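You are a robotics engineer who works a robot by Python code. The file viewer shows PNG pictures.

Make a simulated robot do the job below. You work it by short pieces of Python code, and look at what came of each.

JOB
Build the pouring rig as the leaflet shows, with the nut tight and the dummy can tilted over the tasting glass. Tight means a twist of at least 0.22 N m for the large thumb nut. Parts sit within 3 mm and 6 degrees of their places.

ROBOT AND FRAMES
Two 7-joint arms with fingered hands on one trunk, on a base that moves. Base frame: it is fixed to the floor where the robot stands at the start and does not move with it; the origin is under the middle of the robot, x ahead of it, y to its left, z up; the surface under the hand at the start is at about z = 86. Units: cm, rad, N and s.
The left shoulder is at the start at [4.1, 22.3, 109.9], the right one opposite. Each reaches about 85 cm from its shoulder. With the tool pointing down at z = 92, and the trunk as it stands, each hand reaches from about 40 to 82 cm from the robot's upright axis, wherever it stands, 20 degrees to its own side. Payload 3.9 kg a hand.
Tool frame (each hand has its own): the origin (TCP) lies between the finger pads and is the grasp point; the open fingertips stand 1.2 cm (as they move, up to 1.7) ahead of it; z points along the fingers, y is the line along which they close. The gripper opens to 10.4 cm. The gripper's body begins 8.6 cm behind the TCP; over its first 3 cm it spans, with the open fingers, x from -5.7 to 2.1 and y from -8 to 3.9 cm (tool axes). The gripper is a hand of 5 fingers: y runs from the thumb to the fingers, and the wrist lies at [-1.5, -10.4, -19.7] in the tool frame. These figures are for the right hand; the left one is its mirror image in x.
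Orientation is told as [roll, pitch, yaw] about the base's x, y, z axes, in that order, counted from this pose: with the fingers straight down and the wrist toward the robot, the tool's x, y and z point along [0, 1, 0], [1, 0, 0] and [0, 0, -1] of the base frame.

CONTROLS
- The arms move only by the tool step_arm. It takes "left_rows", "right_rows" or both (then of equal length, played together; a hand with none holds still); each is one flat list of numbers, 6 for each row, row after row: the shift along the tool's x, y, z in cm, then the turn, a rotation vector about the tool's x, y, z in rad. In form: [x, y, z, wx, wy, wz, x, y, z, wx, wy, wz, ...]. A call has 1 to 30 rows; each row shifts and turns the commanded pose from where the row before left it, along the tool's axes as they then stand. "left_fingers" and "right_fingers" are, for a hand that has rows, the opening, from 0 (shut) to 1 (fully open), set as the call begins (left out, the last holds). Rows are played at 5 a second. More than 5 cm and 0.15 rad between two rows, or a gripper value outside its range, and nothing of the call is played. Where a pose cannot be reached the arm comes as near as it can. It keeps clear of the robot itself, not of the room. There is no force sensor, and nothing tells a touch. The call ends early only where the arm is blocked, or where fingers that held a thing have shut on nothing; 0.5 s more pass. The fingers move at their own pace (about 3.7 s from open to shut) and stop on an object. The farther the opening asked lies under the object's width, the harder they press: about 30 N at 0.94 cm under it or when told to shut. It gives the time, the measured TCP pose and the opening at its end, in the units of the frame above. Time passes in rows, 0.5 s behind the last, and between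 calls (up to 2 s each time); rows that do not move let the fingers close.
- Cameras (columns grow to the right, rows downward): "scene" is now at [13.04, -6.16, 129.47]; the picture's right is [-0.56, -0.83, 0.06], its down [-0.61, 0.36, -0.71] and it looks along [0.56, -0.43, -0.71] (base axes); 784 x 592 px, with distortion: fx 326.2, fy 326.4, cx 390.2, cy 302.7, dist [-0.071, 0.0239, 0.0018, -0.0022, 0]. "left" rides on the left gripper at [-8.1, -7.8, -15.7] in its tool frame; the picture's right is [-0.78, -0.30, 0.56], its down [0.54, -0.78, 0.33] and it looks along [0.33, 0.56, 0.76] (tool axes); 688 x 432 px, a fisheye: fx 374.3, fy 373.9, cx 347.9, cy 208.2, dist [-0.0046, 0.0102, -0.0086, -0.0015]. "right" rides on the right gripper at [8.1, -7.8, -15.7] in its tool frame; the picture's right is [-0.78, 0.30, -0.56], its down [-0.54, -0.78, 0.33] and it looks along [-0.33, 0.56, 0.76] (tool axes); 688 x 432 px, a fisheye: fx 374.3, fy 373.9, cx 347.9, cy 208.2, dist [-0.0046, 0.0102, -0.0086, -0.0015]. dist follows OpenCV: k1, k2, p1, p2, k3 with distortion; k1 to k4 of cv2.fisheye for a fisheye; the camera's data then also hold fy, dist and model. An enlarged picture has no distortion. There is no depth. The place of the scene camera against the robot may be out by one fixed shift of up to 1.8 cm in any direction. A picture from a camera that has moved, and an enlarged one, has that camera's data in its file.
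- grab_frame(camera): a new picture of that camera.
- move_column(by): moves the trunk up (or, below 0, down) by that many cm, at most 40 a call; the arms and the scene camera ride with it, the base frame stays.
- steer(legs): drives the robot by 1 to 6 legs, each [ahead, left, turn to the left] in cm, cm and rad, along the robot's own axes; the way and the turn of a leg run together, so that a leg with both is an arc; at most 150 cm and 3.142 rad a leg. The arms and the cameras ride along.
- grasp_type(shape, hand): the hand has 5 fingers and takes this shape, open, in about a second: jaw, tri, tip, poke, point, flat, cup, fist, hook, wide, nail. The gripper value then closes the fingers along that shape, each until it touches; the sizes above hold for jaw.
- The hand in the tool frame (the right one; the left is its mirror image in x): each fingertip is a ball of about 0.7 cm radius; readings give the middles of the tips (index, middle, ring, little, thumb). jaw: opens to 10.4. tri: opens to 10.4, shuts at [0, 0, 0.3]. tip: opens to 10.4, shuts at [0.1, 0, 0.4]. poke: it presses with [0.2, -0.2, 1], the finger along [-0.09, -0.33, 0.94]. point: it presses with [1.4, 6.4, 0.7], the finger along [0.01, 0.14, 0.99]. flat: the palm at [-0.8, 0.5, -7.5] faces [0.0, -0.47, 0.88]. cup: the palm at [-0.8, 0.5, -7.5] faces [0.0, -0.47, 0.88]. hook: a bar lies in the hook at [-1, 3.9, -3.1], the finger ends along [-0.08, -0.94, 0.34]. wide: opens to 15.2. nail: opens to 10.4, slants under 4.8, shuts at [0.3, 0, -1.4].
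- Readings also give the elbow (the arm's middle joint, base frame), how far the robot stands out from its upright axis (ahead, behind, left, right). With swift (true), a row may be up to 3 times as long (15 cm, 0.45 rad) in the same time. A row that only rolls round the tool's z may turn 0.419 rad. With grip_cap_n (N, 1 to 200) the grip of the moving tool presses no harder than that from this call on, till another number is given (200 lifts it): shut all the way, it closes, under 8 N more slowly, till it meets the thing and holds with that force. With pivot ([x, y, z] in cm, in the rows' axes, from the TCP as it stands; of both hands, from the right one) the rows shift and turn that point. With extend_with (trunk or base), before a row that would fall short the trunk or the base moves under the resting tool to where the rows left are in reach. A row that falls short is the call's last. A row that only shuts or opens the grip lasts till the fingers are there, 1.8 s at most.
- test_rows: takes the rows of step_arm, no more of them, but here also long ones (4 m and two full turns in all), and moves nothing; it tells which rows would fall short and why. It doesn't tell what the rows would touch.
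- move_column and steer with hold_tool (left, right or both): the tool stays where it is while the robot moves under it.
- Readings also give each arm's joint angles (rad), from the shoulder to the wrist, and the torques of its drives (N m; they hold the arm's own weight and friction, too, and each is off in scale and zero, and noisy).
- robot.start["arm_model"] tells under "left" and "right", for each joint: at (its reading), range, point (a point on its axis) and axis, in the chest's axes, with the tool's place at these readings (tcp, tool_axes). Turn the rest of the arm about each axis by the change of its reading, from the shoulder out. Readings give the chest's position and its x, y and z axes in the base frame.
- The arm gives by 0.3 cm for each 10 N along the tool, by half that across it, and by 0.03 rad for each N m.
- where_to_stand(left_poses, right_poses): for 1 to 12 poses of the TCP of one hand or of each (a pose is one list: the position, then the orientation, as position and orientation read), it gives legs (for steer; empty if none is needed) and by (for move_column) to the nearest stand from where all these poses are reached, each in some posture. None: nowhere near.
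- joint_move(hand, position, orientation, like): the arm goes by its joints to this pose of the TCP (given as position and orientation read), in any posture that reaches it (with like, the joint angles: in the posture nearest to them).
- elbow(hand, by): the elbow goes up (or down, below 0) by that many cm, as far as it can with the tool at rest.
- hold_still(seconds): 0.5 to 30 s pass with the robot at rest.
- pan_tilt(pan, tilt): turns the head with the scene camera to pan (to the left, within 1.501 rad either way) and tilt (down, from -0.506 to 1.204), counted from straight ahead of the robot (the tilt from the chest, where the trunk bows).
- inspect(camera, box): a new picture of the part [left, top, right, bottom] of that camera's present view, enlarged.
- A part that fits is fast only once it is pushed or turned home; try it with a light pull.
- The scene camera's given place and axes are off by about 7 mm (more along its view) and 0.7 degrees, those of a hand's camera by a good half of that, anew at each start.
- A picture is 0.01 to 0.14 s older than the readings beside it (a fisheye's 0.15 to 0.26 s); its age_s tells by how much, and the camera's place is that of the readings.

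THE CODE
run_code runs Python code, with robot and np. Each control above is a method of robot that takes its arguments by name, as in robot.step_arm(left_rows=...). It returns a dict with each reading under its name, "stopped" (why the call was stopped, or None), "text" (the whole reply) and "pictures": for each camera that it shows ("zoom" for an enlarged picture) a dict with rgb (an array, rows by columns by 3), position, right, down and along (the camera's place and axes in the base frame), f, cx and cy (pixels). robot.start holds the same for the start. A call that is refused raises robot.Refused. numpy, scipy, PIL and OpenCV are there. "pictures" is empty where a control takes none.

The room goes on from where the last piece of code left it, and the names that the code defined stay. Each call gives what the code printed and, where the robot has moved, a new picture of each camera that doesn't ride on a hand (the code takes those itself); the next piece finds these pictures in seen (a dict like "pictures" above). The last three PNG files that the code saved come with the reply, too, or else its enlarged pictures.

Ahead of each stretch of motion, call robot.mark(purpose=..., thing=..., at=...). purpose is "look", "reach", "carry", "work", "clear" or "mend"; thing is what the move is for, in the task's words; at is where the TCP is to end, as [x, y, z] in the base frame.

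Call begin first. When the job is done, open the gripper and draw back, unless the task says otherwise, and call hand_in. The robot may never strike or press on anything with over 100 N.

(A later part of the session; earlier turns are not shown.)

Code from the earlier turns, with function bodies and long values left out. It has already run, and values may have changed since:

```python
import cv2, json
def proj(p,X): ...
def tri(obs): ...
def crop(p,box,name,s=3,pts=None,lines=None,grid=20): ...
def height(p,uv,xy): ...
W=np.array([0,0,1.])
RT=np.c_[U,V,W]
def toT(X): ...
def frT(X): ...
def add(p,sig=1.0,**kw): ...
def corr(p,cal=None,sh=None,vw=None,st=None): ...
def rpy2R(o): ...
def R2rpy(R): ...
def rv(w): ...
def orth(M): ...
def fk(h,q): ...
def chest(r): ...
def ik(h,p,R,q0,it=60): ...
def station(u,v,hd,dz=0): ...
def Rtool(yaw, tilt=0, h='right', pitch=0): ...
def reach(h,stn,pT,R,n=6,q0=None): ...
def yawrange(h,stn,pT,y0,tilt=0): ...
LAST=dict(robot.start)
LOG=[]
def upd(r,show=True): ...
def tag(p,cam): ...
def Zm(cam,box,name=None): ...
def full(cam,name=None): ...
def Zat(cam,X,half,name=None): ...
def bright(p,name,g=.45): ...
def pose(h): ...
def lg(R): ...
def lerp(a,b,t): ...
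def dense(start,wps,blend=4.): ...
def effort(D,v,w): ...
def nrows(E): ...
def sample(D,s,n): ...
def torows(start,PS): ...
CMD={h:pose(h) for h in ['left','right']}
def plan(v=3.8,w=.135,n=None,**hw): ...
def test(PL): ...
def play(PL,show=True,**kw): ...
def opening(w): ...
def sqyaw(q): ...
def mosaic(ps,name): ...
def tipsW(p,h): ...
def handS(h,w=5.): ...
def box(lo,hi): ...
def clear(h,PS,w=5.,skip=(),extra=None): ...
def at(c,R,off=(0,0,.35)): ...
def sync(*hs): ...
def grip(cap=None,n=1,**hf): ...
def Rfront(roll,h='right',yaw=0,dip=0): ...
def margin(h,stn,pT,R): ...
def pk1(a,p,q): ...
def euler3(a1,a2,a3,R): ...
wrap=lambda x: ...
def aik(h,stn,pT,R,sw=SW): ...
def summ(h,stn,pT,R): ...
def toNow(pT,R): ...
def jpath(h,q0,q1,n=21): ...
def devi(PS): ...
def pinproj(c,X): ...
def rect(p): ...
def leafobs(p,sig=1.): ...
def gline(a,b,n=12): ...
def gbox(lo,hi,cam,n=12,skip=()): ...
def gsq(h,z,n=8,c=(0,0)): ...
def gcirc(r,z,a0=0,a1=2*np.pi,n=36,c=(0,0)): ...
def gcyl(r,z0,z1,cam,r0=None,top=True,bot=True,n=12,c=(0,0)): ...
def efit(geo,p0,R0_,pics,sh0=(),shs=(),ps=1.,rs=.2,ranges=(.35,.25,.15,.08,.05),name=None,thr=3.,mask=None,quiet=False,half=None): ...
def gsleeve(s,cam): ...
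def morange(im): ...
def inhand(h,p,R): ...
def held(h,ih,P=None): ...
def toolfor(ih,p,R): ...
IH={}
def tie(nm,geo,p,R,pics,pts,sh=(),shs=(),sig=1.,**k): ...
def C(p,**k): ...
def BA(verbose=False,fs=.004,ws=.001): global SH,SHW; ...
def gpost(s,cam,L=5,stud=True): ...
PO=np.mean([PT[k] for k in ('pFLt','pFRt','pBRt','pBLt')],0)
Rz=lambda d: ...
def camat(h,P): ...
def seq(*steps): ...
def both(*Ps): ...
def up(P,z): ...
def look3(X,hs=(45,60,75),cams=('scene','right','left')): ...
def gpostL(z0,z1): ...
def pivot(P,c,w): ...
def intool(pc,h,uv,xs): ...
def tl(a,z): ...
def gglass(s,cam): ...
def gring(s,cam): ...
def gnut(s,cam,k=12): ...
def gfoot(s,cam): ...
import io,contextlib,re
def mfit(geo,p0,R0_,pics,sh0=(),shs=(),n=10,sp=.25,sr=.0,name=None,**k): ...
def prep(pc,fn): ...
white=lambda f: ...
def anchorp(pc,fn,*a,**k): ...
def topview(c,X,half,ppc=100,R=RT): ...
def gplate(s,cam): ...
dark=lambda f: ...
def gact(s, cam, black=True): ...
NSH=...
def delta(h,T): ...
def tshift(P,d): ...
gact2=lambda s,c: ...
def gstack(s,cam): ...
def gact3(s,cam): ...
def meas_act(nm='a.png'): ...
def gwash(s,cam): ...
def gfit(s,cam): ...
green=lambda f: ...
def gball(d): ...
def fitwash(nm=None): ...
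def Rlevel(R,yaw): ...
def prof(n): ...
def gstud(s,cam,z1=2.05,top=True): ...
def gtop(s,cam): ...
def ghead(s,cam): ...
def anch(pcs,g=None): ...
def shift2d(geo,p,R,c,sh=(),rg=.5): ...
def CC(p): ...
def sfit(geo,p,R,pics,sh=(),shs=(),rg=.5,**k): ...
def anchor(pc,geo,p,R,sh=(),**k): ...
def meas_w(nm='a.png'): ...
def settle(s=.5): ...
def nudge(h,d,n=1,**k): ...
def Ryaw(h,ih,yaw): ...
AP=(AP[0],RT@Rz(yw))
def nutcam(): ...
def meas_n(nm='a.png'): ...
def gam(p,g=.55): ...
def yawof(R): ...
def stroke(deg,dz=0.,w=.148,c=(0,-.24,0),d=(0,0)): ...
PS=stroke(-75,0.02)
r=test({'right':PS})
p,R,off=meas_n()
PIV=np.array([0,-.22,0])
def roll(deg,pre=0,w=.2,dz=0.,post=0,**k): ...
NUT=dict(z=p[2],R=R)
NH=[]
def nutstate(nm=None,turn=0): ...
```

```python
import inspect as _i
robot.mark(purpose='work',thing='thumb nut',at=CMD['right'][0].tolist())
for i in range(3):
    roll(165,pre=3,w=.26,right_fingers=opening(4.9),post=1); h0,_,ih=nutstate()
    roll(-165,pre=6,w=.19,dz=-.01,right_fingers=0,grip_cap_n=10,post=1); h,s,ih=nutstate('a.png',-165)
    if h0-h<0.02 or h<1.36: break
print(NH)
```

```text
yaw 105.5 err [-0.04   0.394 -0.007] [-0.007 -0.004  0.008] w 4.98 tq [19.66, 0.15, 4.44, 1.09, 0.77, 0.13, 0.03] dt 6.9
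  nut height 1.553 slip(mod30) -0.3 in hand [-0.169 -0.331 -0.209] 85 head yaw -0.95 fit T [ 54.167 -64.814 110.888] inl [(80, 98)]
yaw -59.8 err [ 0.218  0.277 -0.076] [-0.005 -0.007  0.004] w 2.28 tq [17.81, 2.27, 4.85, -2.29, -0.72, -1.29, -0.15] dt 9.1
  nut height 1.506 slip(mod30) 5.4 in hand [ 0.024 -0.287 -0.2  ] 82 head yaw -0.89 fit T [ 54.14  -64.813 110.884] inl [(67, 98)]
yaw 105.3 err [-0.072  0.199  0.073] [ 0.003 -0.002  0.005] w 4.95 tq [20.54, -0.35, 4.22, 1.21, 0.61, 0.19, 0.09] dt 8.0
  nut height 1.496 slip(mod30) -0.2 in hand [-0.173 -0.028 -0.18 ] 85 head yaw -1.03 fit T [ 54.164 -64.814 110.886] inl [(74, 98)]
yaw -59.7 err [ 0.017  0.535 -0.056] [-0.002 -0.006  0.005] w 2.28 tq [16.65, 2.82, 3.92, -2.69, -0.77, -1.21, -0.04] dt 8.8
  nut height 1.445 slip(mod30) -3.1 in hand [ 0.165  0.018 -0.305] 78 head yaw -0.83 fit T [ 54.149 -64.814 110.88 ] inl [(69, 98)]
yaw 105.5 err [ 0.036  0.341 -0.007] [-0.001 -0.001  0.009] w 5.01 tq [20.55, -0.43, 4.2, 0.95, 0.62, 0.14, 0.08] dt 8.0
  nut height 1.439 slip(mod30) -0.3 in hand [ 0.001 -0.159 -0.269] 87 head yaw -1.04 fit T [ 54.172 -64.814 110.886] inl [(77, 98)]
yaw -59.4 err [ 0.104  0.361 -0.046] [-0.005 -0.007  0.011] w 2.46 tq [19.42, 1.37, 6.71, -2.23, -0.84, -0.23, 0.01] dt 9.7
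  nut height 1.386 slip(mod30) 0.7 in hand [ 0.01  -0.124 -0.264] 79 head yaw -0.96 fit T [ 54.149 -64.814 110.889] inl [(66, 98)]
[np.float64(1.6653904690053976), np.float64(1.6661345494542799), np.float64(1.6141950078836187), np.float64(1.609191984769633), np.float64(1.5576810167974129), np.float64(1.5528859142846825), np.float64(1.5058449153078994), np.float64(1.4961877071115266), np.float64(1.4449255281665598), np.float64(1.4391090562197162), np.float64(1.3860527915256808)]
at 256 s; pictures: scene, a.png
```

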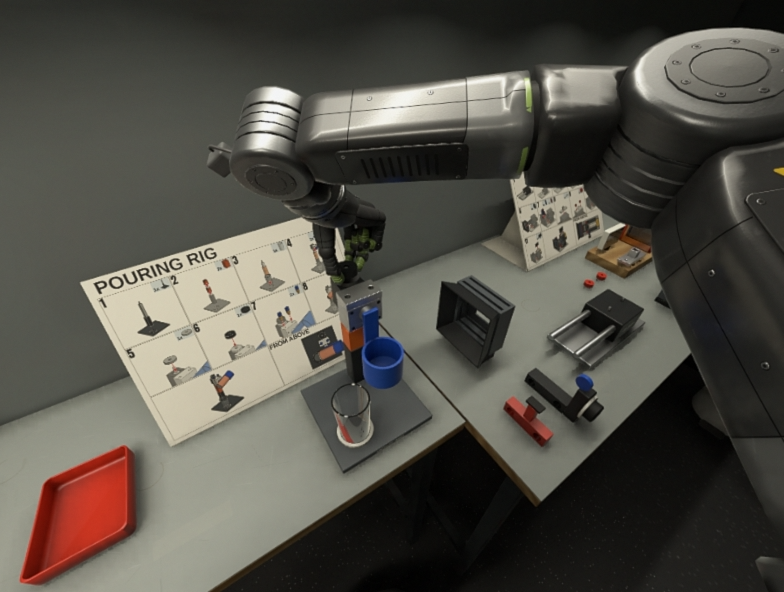

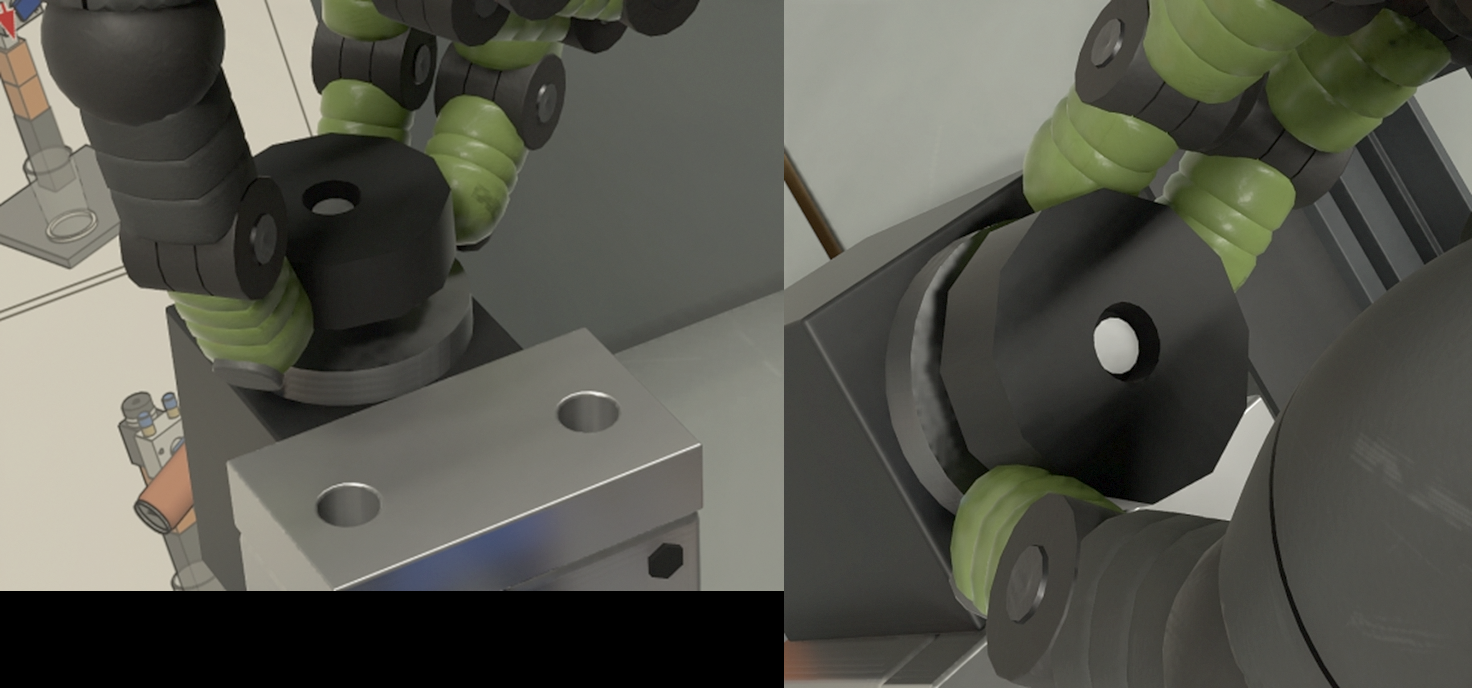

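```python
roll(165,pre=3,w=.26,right_fingers=opening(4.9),post=1); h0,_,ih=nutstate('b.png')
roll(-165,pre=6,w=.19,dz=-.01,right_fingers=0,grip_cap_n=10,post=1); h,s,ih=nutstate('a.png',-165)
```

```text
yaw 105.5 err [ 0.035  0.268 -0.117] [-0.005 -0.002  0.008] w 4.88 tq [20.07, 0.34, 4.3, 1.23, 0.69, 0.16, 0.03] dt 9.3
  nut height 1.380 slip(mod30) 0.4 in hand [-0.064 -0.113 -0.255] 89 head yaw -1.07 fit T [ 54.162 -64.814 110.885] inl [(76, 98)]
yaw -59.6 err [ 0.084  0.635 -0.206] [-0.005  0.     0.007] w 2.34 tq [18.58, 2.38, 5.14, -3.44, -1.31, -0.76, 0.04] dt 9.3
  nut height 1.334 slip(mod30) 3.8 in hand [-0.196  0.201 -0.238] 79 head yaw -0.81 fit T [ 54.157 -64.822 110.886] inl [(67, 94)]
at 275 s; pictures: scene, b.png, a.png
```

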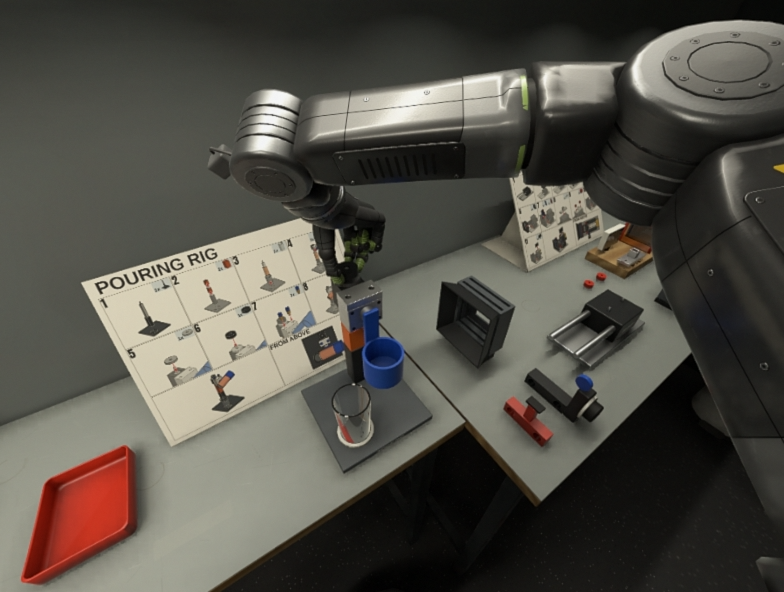

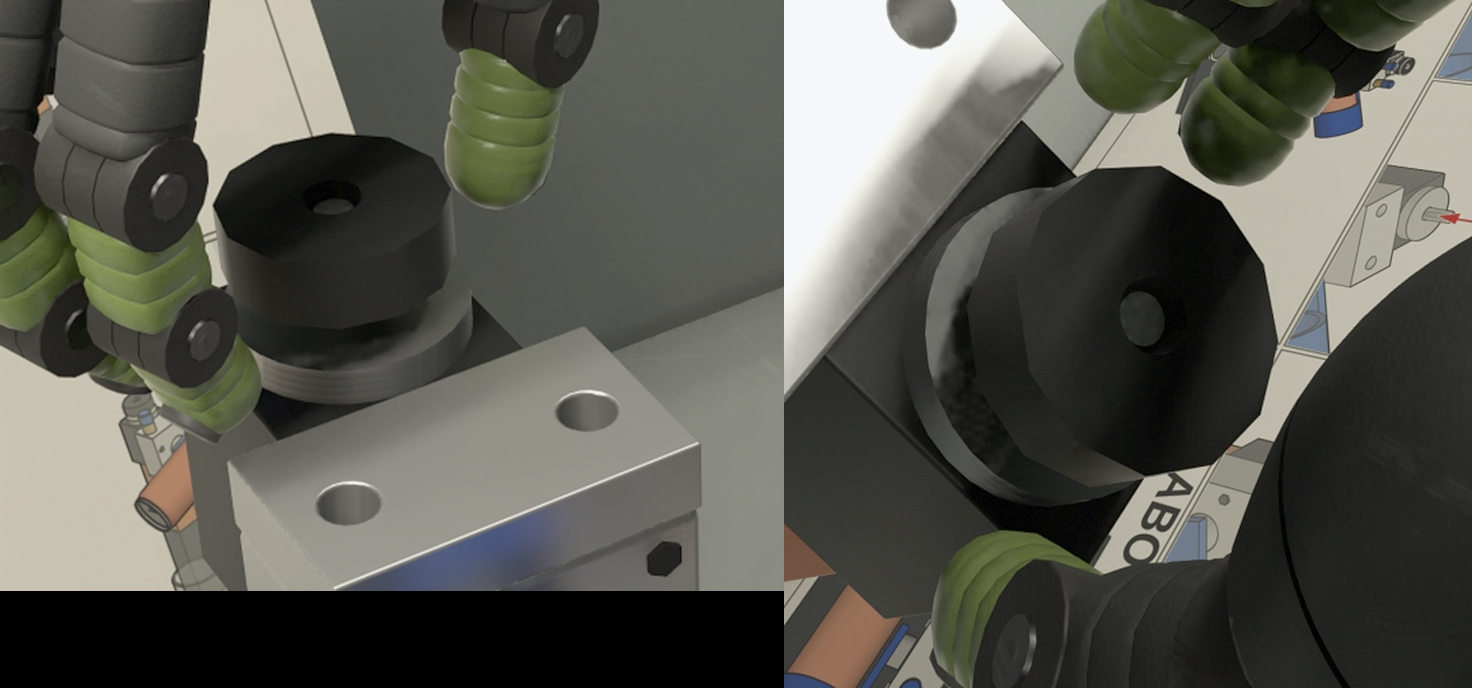

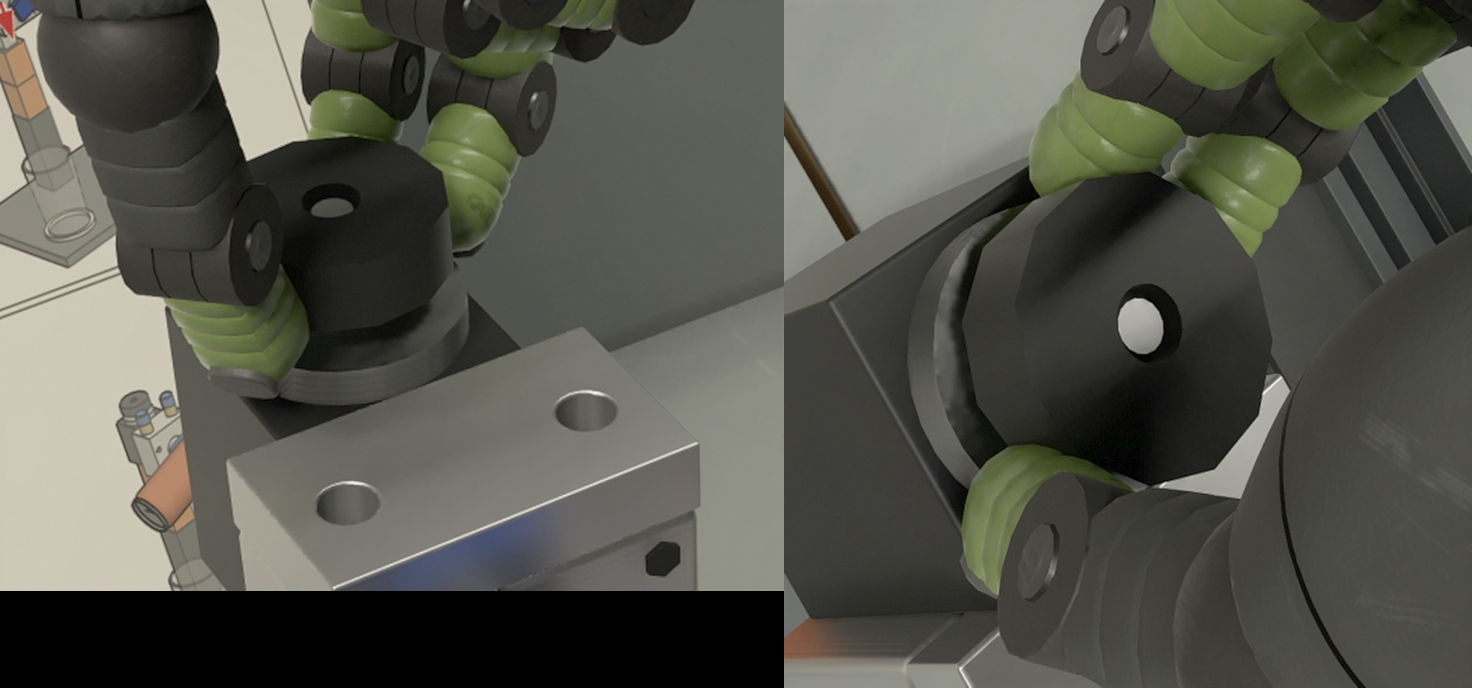

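```python
roll(165,pre=3,w=.26,right_fingers=opening(4.9),post=1); h0,_,ih=nutstate()
def tips(h='right'): return np.array(LAST[h+'_fingertips'])[[0,1,4]].tolist()
roll(-55,pre=6,w=.19,dz=-.03,right_fingers=0,grip_cap_n=10,post=1); h,s,ih=nutstate('a.png',-55); print(tips())
for i in range(2):
    if abs(s)>6 or h0-h<.008: break
    h0=h
    roll(-55,w=.19,post=1); h,s,ih=nutstate('a.png',-55); print(tips())
```

```text
yaw 105.8 err [-0.117  0.415  0.013] [ 0.001 -0.     0.014] w 4.91 tq [20.68, -0.25, 4.44, 0.79, 0.61, 0.03, 0.03] dt 8.2
  nut height 1.328 slip(mod30) -0.4 in hand [-0.214 -0.245 -0.068] 90 head yaw -1.01 fit T [ 54.159 -64.814 110.887] inl [(82, 94)]
yaw 50.6 err [-0.046  0.498 -0.085] [-0.002 -0.002  0.01 ] w 2.41 tq [18.14, 1.41, 6.17, -1.2, -0.43, 0.72, -0.09] dt 7.1
  nut height 1.310 slip(mod30) -0.6 in hand [-0.254 -0.268 -0.241] 79 head yaw -0.92 fit T [ 54.164 -64.815 110.877] inl [(81, 98)]
[[0.89, 1.5, 0.3], [-0.74, 1.8, 0.4], [-0.1, -2.46, 0.29]]
yaw -4.5 err [ 0.078  0.583 -0.104] [-0.005 -0.005  0.008] w 2.4 tq [18.13, 1.7, 5.84, -2.89, -1.06, -0.51, -0.13] dt 5.0
  nut height 1.291 slip(mod30) -1.3 in hand [-0.135 -0.013 -0.204] 80 head yaw -0.91 fit T [ 54.139 -64.815 110.89 ] inl [(53, 98)]
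[[0.97, 1.71, 0.42], [-0.91, 1.77, 0.44], [-0.04, -2.27, 0.27]]
yaw -59.5 err [ 0.259  0.443 -0.116] [-0.003 -0.009  0.009] w 2.46 tq [15.87, 2.15, 3.93, -2.05, -0.04, -1.34, -0.13] dt 4.9
  nut height 1.261 slip(mod30) 2.1 in hand [-0.22  -0.168 -0.252] 83 head yaw -1.11 fit T [ 54.161 -64.82  110.895] inl [(68, 98)]
[[0.85, 1.64, 0.42], [-0.82, 1.74, 0.35], [-0.11, -2.27, 0.29]]
at 300 s; pictures: scene, a.png
```

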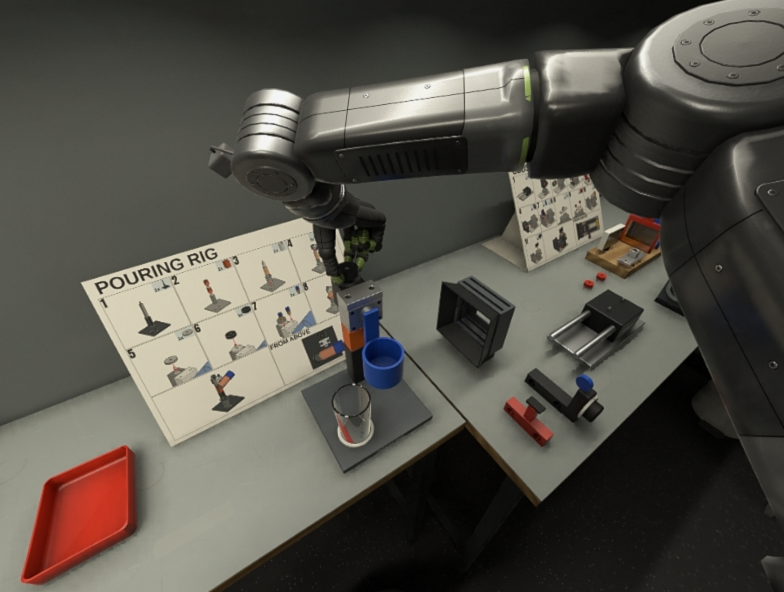

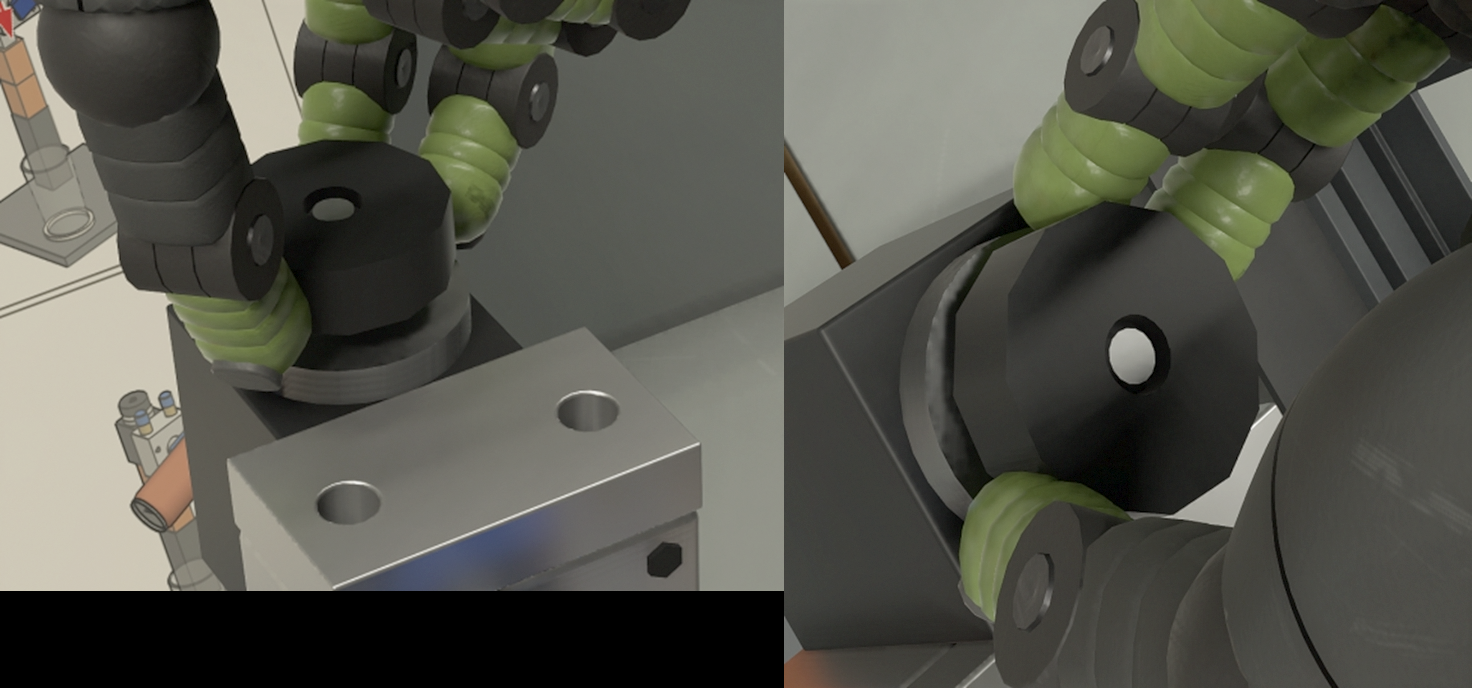

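```python
roll(165,pre=3,w=.26,right_fingers=opening(4.9),post=1); h0,_,ih=nutstate('b.png')
roll(-55,pre=6,w=.19,dz=-.03,right_fingers=0,grip_cap_n=10,post=1); h,s,ih=nutstate('a.png',-55); print(tips())
for i in range(2):
    if abs(s)>6 or h0-h<.006: break
    h0=h
    roll(-55,w=.19,post=1); h,s,ih=nutstate('a.png',-55); print(tips())
```

```text
yaw 105.7 err [ 0.137  0.512 -0.197] [ 0.    -0.004  0.011] w 5.02 tq [20.69, 0.09, 4.22, 0.68, 0.62, 0.04, 0.02] dt 8.2
  nut height 1.255 slip(mod30) -1.1 in hand [-0.024 -0.301 -0.371] 87 head yaw -1.42 fit T [ 54.169 -64.813 110.886] inl [(88, 98)]
yaw 50.7 err [-0.024  0.297 -0.115] [ 0.002 -0.003  0.012] w 2.29 tq [17.73, -0.62, 6.51, 0.37, 0.54, 0.53, 0.16] dt 7.6
  nut height 1.222 slip(mod30) 1.6 in hand [-0.052 -0.061 -0.298] 80 head yaw -1.90 fit T [ 54.189 -64.799 110.895] inl [(78, 98)]
[[0.97, 1.67, 0.46], [-0.86, 1.69, 0.31], [-0.04, -2.29, 0.38]]
yaw -4.3 err [-0.076  0.305 -0.224] [-0.005 -0.002  0.012] w 2.42 tq [17.37, -0.89, 6.65, -1.75, -0.21, 0.53, 0.15] dt 4.9
  nut height 1.184 slip(mod30) -1.0 in hand [ 0.012 -0.018 -0.299] 77 head yaw -2.02 fit T [ 54.193 -64.781 110.911] inl [(51, 98)]
[[0.97, 1.67, 0.46], [-0.8, 1.67, 0.36], [0.11, -2.34, 0.32]]
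yaw -59.1 err [ 0.026  0.423 -0.186] [-0.007 -0.006  0.015] w 2.36 tq [17.6, 1.42, 5.75, -3.39, -0.76, -0.36, 0.23] dt 5.1
  nut height 1.158 slip(mod30) 6.2 in hand [ 0.111 -0.082 -0.265] 82 head yaw -2.62 fit T [ 54.229 -64.723 110.92 ] inl [(39, 98)]
[[0.88, 1.59, 0.46], [-0.91, 1.66, 0.37], [-0.14, -2.45, 0.31]]
at 326 s; pictures: scene, b.png, a.png
```

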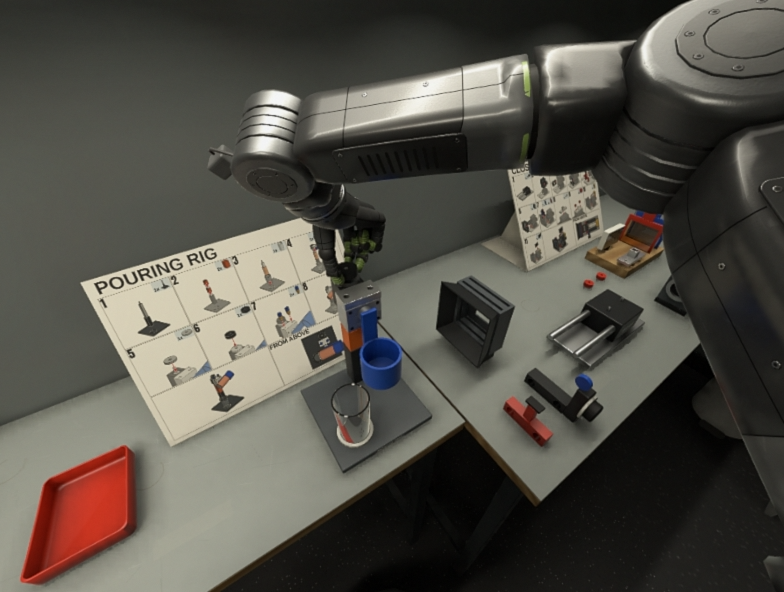

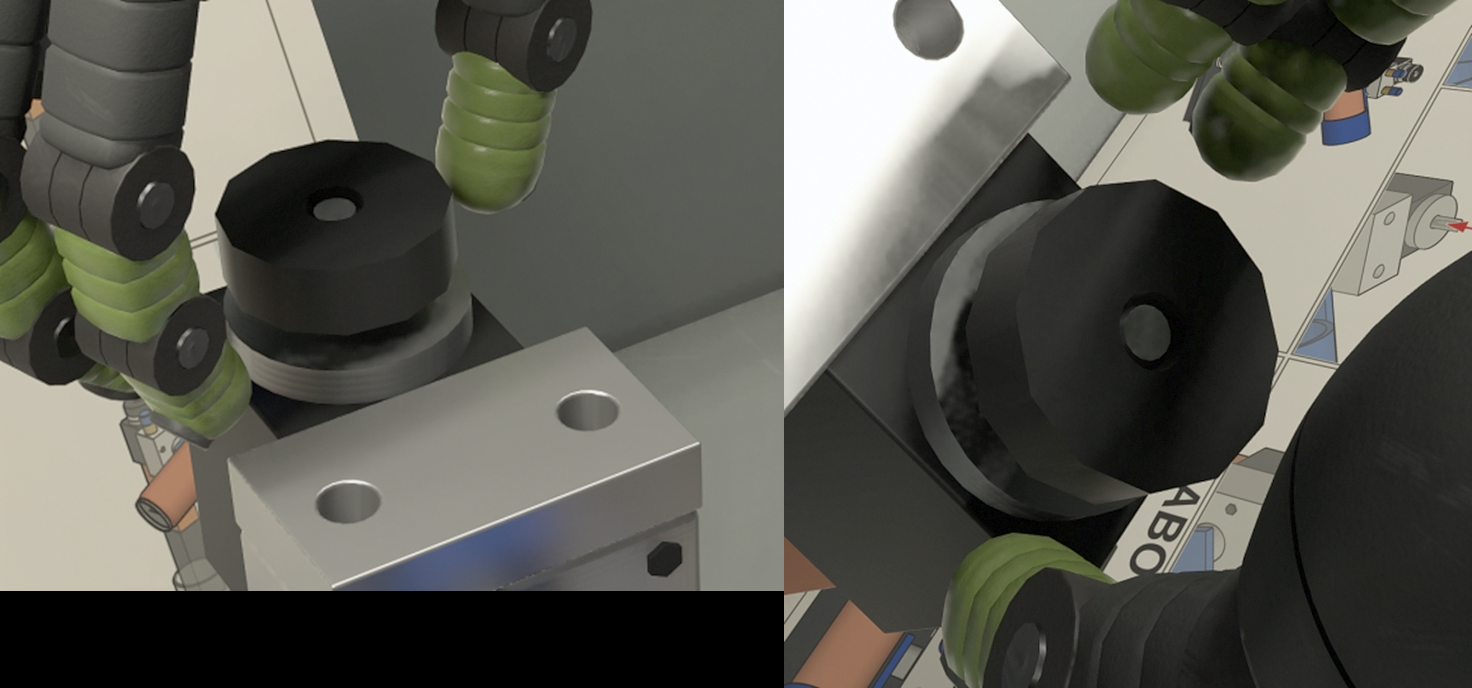

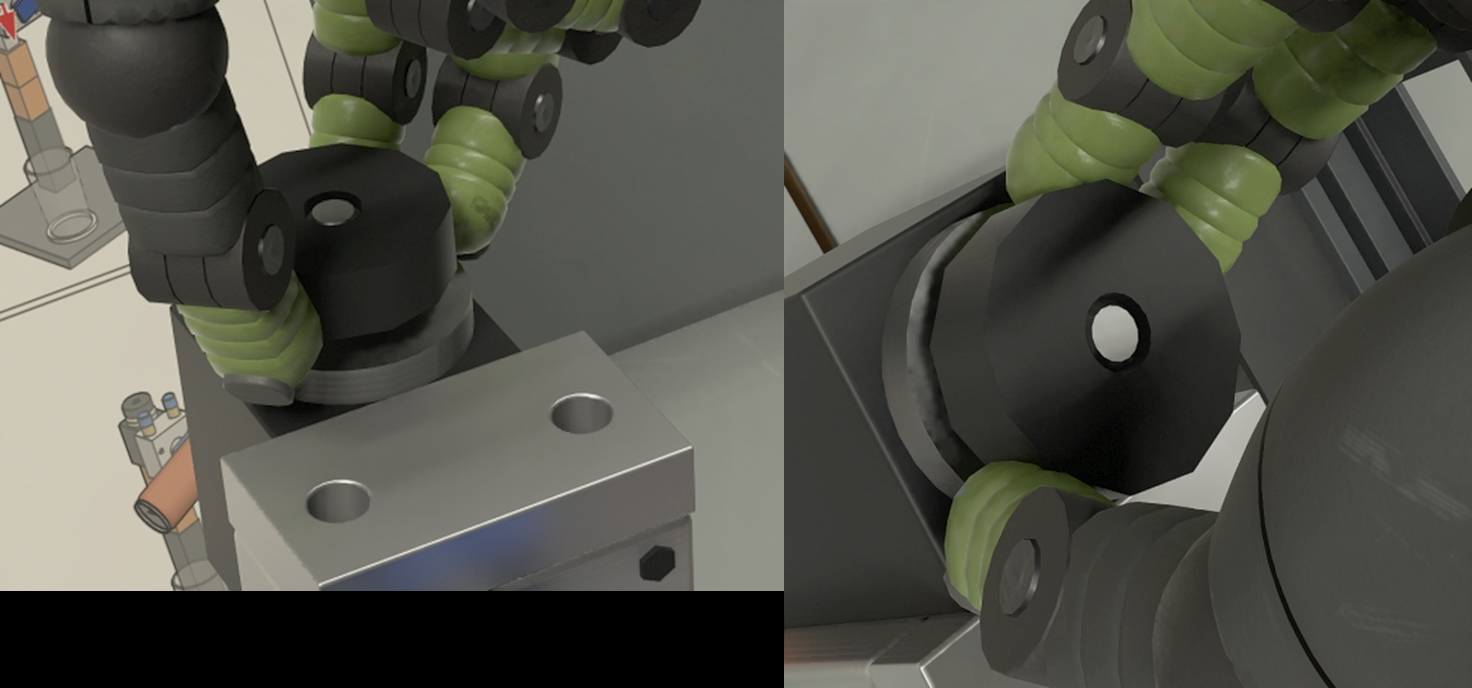

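```python
def jac(h,q):
    m=robot.start['arm_model'][h]; pt=np.array(m['point'],float); ax=np.array(m['axis'],float); ax/=np.linalg.norm(ax,axis=1)[:,None]; tcp=np.array(m['tcp'],float); Rt=orth(np.array(m['tool_axes']).T)
    for i in range(7):
        Rr=rv(ax[i]*(q[i]-m['at'][i])); o=pt[i].copy()
        pt[i+1:]=(pt[i+1:]-o)@Rr.T+o; ax[i+1:]=ax[i+1:]@Rr.T; tcp=Rr@(tcp-o)+o; Rt=Rr@Rt
    a=ax@Rt; o=(pt-tcp)@Rt/100   # tool frame, m
    return np.c_[np.cross(a,-o),a]   # tau = J @ [F,M]
for r in LOG[-40:]:
    J=jac('right',r['right_joint angles']); t=np.array(r['right_joint torques'])
    u,s,vt=np.linalg.svd(J[4:,:3].T); c=vt[-1]; k=c@J[4:]; c=c/k[5]; k=k/k[5]
    print('t %.0f'%r['t'],'yaw %4.0f'%np.degrees(r['right_orientation'][2]+.255),'w %.1f'%r['right_grip_width'],'M %.2f'%(c@t[4:]),'c',c,'k',k,'q',np.array(r['right_joint angles'][4:]))
```

```text
t 108 yaw   70 w 2.3 M 0.01 c [-0.14   0.135  1.105] k [0.    0.    0.    0.076 0.53  1.   ] q [ 1.946 -1.656 -1.169]
t 110 yaw   70 w 2.4 M -0.02 c [-0.14   0.135  1.105] k [0.    0.    0.    0.076 0.53  1.   ] q [ 1.946 -1.656 -1.171]
t 111 yaw   70 w 2.4 M 0.00 c [-0.14   0.135  1.105] k [0.    0.    0.    0.076 0.53  1.   ] q [ 1.946 -1.656 -1.171]
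t 118 yaw   70 w 2.3 M -0.03 c [-0.141  0.134  1.105] k [0.    0.    0.    0.076 0.53  1.   ] q [ 1.948 -1.655 -1.162]
t 119 yaw   70 w 2.3 M 0.00 c [-0.141  0.134  1.105] k [0.    0.    0.    0.076 0.53  1.   ] q [ 1.948 -1.655 -1.162]
t 119 yaw   70 w 2.3 M -0.01 c [-0.141  0.134  1.105] k [0.    0.    0.    0.076 0.53  1.   ] q [ 1.948 -1.655 -1.162]
t 120 yaw   70 w 2.3 M -0.03 c [-0.141  0.134  1.105] k [0.    0.    0.    0.076 0.53  1.   ] q [ 1.948 -1.655 -1.162]
t 122 yaw   70 w 2.3 M -0.00 c [-0.141  0.134  1.105] k [0.    0.    0.    0.076 0.53  1.   ] q [ 1.948 -1.655 -1.162]
t 123 yaw   70 w 2.3 M -0.01 c [-0.141  0.134  1.105] k [0.    0.    0.    0.076 0.53  1.   ] q [ 1.948 -1.655 -1.162]
t 124 yaw   70 w 2.3 M -0.01 c [-0.141  0.134  1.105] k [0.    0.    0.    0.076 0.53  1.   ] q [ 1.948 -1.655 -1.162]
t 130 yaw  105 w 2.4 M -0.05 c [-0.104  0.167  1.087] k [0.    0.    0.    0.076 0.53  1.   ] q [ 2.002 -1.864 -1.436]
t 130 yaw  105 w 2.4 M -0.00 c [-0.104  0.167  1.087] k [0.    0.    0.    0.076 0.53  1.   ] q [ 2.002 -1.864 -1.436]
t 132 yaw  105 w 2.1 M -0.00 c [-0.103  0.167  1.087] k [0.    0.    0.    0.076 0.53  1.   ] q [ 2.    -1.866 -1.44 ]
t 136 yaw  105 w 2.4 M -0.06 c [-0.103  0.168  1.088] k [0.    0.    0.    0.076 0.53  1.   ] q [ 2.    -1.864 -1.443]
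t 142 yaw  105 w 2.4 M 0.00 c [-0.104  0.167  1.087] k [0.    0.    0.    0.076 0.53  1.   ] q [ 2.    -1.869 -1.438]
t 146 yaw  105 w 2.4 M 0.04 c [-0.103  0.168  1.087] k [0.    0.    0.    0.076 0.53  1.   ] q [ 1.998 -1.871 -1.442]
t 151 yaw  105 w 2.3 M -0.01 c [-0.103  0.167  1.088] k [0.    0.    0.    0.076 0.53  1.   ] q [ 1.993 -1.862 -1.44 ]
t 155 yaw  105 w 2.4 M -0.01 c [-0.103  0.168  1.089] k [0.    0.    0.    0.076 0.53  1.   ] q [ 1.988 -1.854 -1.442]
t 160 yaw   15 w 2.4 M 0.10 c [-0.131 -0.15   1.161] k [-0.    -0.    -0.     0.076  0.53   1.   ] q [ 1.408 -1.229  0.482]
t 166 yaw  -60 w 2.4 M 0.05 c [ 0.124 -0.152  1.145] k [-0.    -0.    -0.     0.076  0.53   1.   ] q [ 1.276 -1.796  1.84 ]
t 177 yaw  105 w 4.9 M -0.03 c [-0.099  0.17   1.09 ] k [0.    0.    0.    0.076 0.53  1.   ] q [ 2.047 -1.855 -1.463]
t 187 yaw  -60 w 2.3 M -0.03 c [ 0.124 -0.152  1.143] k [-0.    -0.    -0.     0.076  0.53   1.   ] q [ 1.29  -1.777  1.843]
t 195 yaw  105 w 4.9 M 0.06 c [-0.099  0.17   1.09 ] k [0.    0.    0.    0.076 0.53  1.   ] q [ 2.047 -1.85  -1.463]
t 204 yaw  -60 w 2.3 M 0.03 c [ 0.125 -0.151  1.139] k [-0.    -0.    -0.     0.076  0.53   1.   ] q [ 1.323 -1.745  1.854]
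t 211 yaw  105 w 5.0 M -0.02 c [-0.097  0.171  1.091] k [0.    0.    0.    0.076 0.53  1.   ] q [ 2.07  -1.85  -1.473]
t 220 yaw  -60 w 2.3 M -0.07 c [ 0.125 -0.15   1.136] k [-0.    -0.    -0.     0.076  0.53   1.   ] q [ 1.344 -1.724  1.859]
t 228 yaw  105 w 5.0 M 0.07 c [-0.096  0.171  1.092] k [0.    0.    0.    0.076 0.53  1.   ] q [ 2.11  -1.834 -1.478]
t 237 yaw  -60 w 2.3 M 0.04 c [ 0.126 -0.149  1.134] k [-0.    -0.    -0.     0.076  0.53   1.   ] q [ 1.37  -1.703  1.864]
t 245 yaw  106 w 5.0 M 0.05 c [-0.095  0.171  1.092] k [0.    0.    0.    0.076 0.53  1.   ] q [ 2.087 -1.845 -1.482]
t 255 yaw  -59 w 2.5 M -0.06 c [ 0.125 -0.149  1.13 ] k [-0.    -0.    -0.     0.076  0.53   1.   ] q [ 1.403 -1.669  1.864]
t 264 yaw  105 w 4.9 M -0.01 c [-0.095  0.172  1.092] k [0.    0.    0.    0.076 0.53  1.   ] q [ 2.101 -1.838 -1.484]
t 273 yaw  -60 w 2.3 M -0.01 c [ 0.125 -0.149  1.128] k [-0.    -0.    -0.     0.076  0.53   1.   ] q [ 1.422 -1.653  1.866]
t 282 yaw  106 w 4.9 M -0.02 c [-0.094  0.172  1.093] k [0.    0.    0.    0.076 0.53  1.   ] q [ 2.108 -1.834 -1.489]
t 289 yaw   51 w 2.4 M -0.02 c [-0.211 -0.002  1.199] k [-0.    -0.    -0.     0.076  0.53   1.   ] q [ 1.923 -1.175 -0.393]
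t 294 yaw   -5 w 2.4 M -0.01 c [-0.042 -0.191  1.135] k [-0.    -0.    -0.     0.076  0.53   1.   ] q [ 1.408 -1.143  0.97 ]
t 299 yaw  -59 w 2.5 M 0.05 c [ 0.126 -0.148  1.123] k [-0.    -0.    -0.     0.076  0.53   1.   ] q [ 1.45  -1.616  1.876]
t 307 yaw  106 w 5.0 M -0.03 c [-0.093  0.173  1.094] k [0.    0.    0.    0.076 0.53  1.   ] q [ 2.136 -1.824 -1.494]
t 314 yaw   51 w 2.3 M 0.08 c [-0.212 -0.     1.201] k [-0.    -0.    -0.     0.076  0.53   1.   ] q [ 1.941 -1.164 -0.4  ]
t 319 yaw   -4 w 2.4 M 0.08 c [-0.043 -0.191  1.136] k [-0.    -0.    -0.     0.076  0.53   1.   ] q [ 1.431 -1.114  0.97 ]
t 324 yaw  -59 w 2.4 M 0.22 c [ 0.126 -0.148  1.121] k [-0.    -0.    -0.     0.076  0.53   1.   ] q [ 1.468 -1.599  1.873]
at 326 s; pictures: none, as the robot has not moved
```

```python
def twist(r=None,h='right'):
    r=r or LAST; J=jac(h,r[h+'_joint angles']); t=np.array(r[h+'_joint torques'])
    c=np.linalg.svd(J[4:,:3].T)[2][-1]; k=c@J[4:]; return (c/k[5])@t[4:]
S=stroke(-40); print(test({'right':S})['text'][:300]); print(clear('right',S,3))
print(LAST["right joints allow a turn about the tool's z of"])
PL0=Zm('scene',[290,340,450,480],'a.png')
X=Zat('scene',PO+frT([-1.5,0,1.5]),38)
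a,A,_=sfit(gtop,AP[0],RT@Rz(-3),[X],(),[],ps=.1,rs=.03,name='b.png')
```

```text
7 every row is in reach
right fingertips at the last pose, as now bent (base frame): [[36.0, -78.6, 112.3], [34.4, -77.8, 112.3], [33.8, -75.3, 119.4], [32.8, -74.7, 119.8], [36.9, -74.4, 112.4]]
every row is in reach
right fingertips at the last pose, as now bent (base frame): [[36.0, -78.6, 112.3], [34.4, -77.8, 112.3], [33.8, -75.3, 119.4], [32.8, -74.7, 119.8], [36.9, -74.4, 112.4]]
right clear {'post': (1.15, 0, [0.0, -2.2, 0.2]), 'stud': (0.57, 6, [0.0, -2.2, 0.2]), 'head': (0.82, 0, [0.9, 2.2, 0.4])}
None
[1.222, -3.142]
fit T [ 54.216 -64.852 110.868] axis z [ 0.004 -0.002  1.   ] yaw -2.90 shape [] sd [0.05  0.034 0.042 0.003 0.003 0.003] inl [(78, 80)]
at 329 s; pictures: scene, a.png, b.png
```

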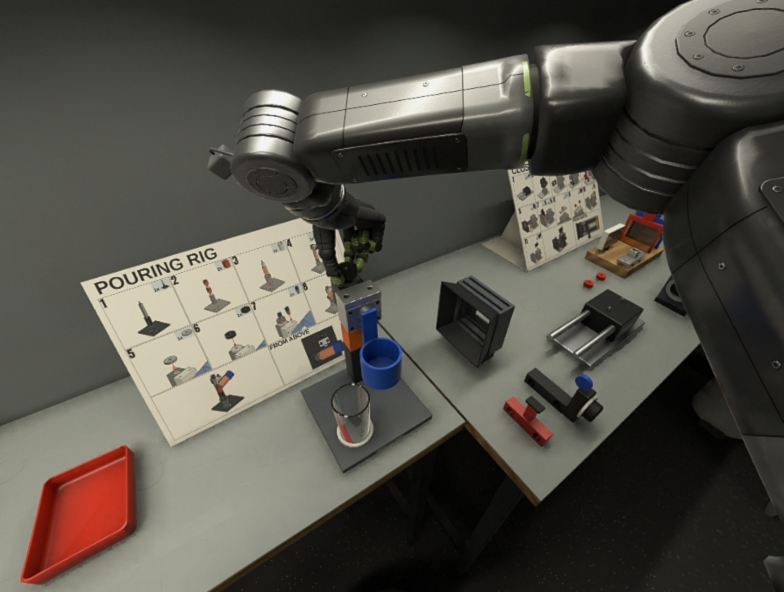

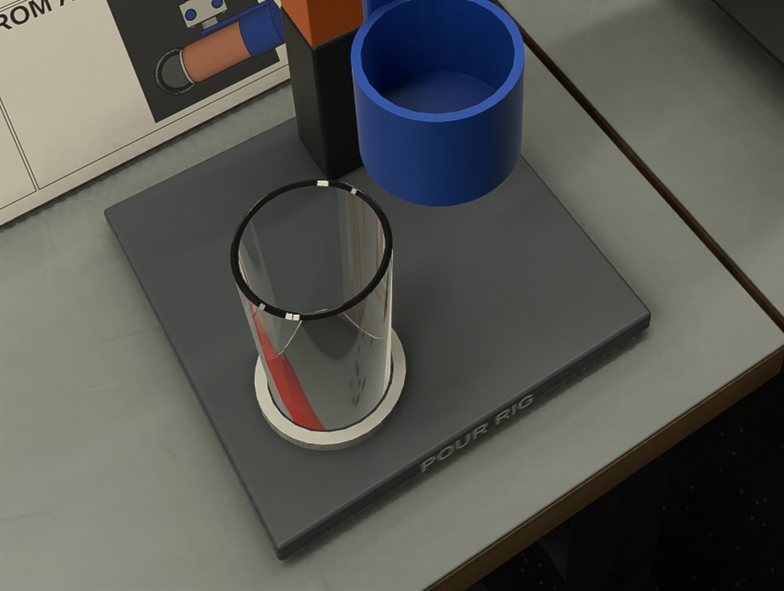

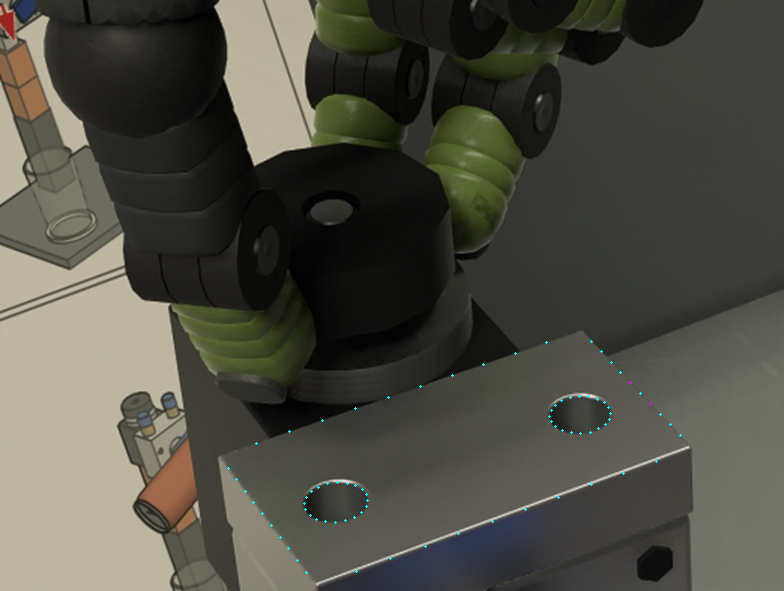

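```python
AP0=AP; AP=(frT([54.245,-64.975,110.955]),RT@Rz(-2.9))
roll(-18,pre=2,w=.1,right_fingers=0,grip_cap_n=18,post=1); print('twist %.2f'%twist(),tips()); h,s,ih=nutstate('a.png',-18)
PL1=Zm('scene',[290,340,450,480])
def pdiff(a,b,box):
    l,t,r_,bt=box; f=lambda x:cv2.cvtColor(x['rgb'],cv2.COLOR_RGB2GRAY).astype(np.float32)[t:bt,l:r_]
    return np.round(cv2.phaseCorrelate(f(a),f(b),cv2.createHanningWindow((r_-l,bt-t),cv2.CV_32F))[0],2)
def plate(): 
    p=Zm('scene',[290,340,450,480]); print('plate corners moved px',[pdiff(PL0,p,b).tolist() for b in ([80,190,150,250],[250,520,320,580],[610,290,680,350])])
plate()
```

```text
yaw -76.8 err [ 0.025  0.421 -0.156] [-0.012 -0.002  0.02 ] w 2.17 tq [17.77, 2.19, 4.74, -3.75, -0.89, -0.36, 0.33] dt 8.4
twist 0.28 [[0.88, 1.59, 0.46], [-0.91, 1.66, 0.37], [-0.1, -2.26, 0.38]]
  nut height 1.207 slip(mod30) -2.5 in hand [ 0.177 -0.042 -0.342] 82 head yaw -3.40 fit T [ 54.244 -64.834 110.856] inl [(59, 98)]
plate corners moved px [[1.2, 0.71], [0.38, 0.76], [-0.06, 0.74]]
at 337 s; pictures: scene, a.png
```

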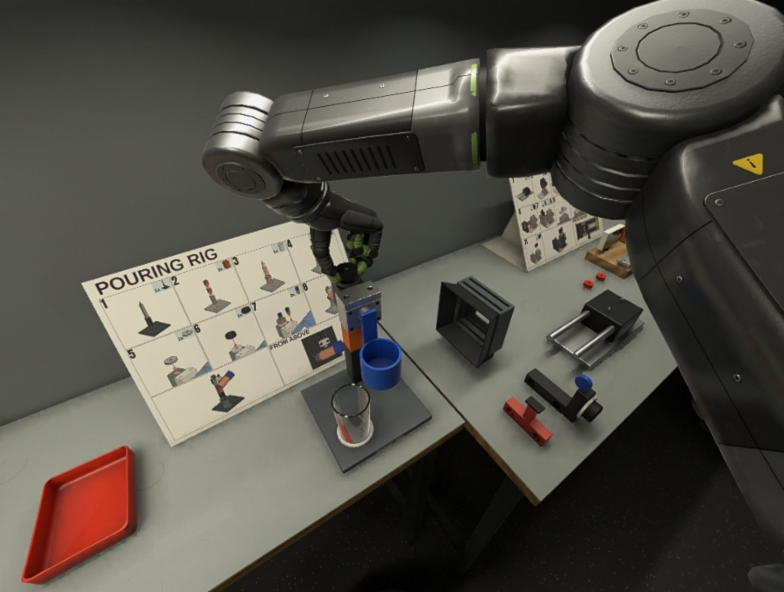

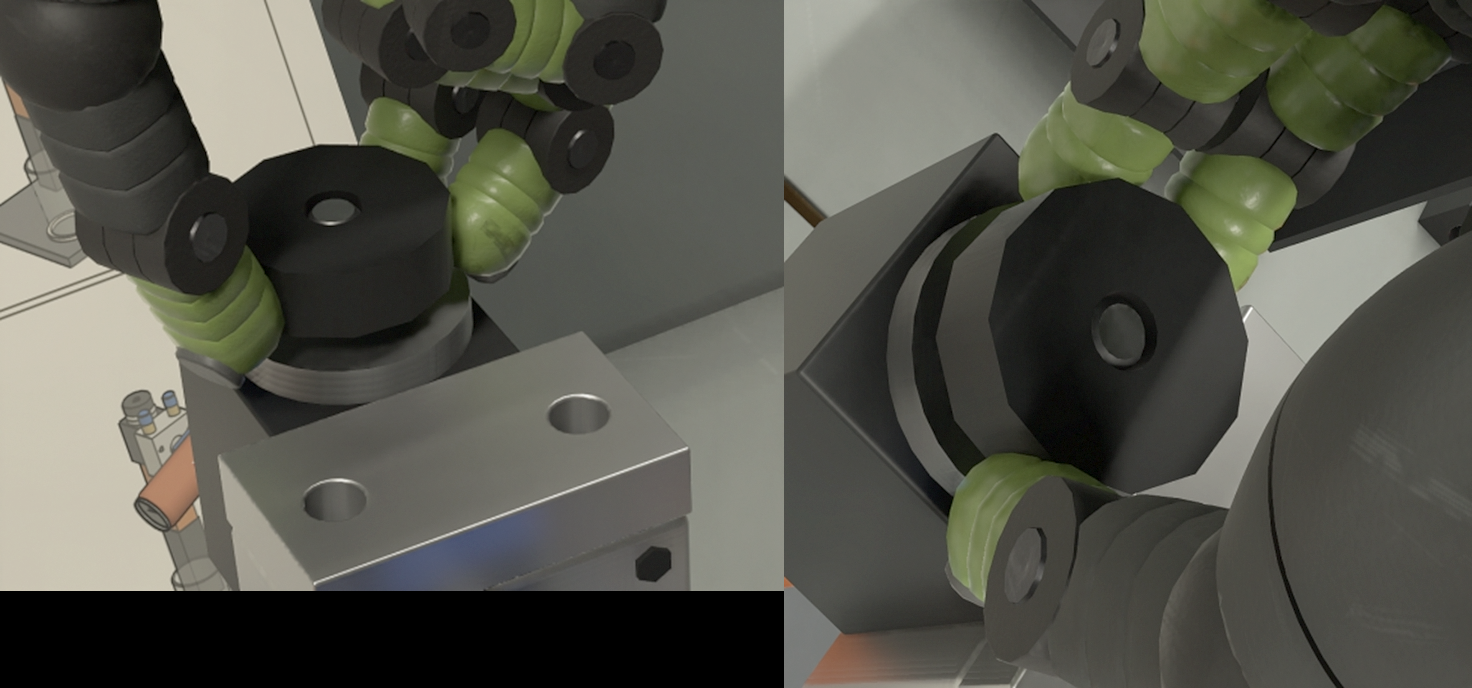

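```python
AP=(frT([54.27,-64.96,110.945]),RT@Rz(-3.4))
r=test({'right':stroke(-24)}); assert 'every row is in reach' in r['text']
roll(-22,w=.1,post=1); print('twist %.2f'%twist(),tips()); h,s,ih=nutstate('a.png',-22); plate()
```

```text
5 every row is in reach
right fingertips at the last pose, as now bent (base frame): [[35.9, -78.6, 112.3], [34.4, -77.6, 112.3], [33.9, -75.2, 119.4], [32.9, -74.6, 119.8], [37.0, -74.6, 112.4]]
yaw -98.9 err [-0.016  0.348 -0.127] [-0.013 -0.001  0.019] w 1.97 tq [17.26, 3.34, 3.19, -3.08, -0.74, -0.8, 0.29] dt 7.7
twist 0.27 [[0.88, 1.59, 0.46], [-0.89, 1.59, 0.39], [-0.23, -2.42, 0.35]]
  nut height 1.218 slip(mod30) 4.4 in hand [ 0.036 -0.238 -0.207] 82 head yaw -3.64 fit T [ 54.249 -64.863 110.84 ] inl [(74, 94)]
plate corners moved px [[2.37, -0.46], [1.48, -0.83], [1.4, -0.49]]
at 344 s; pictures: scene, a.png
```

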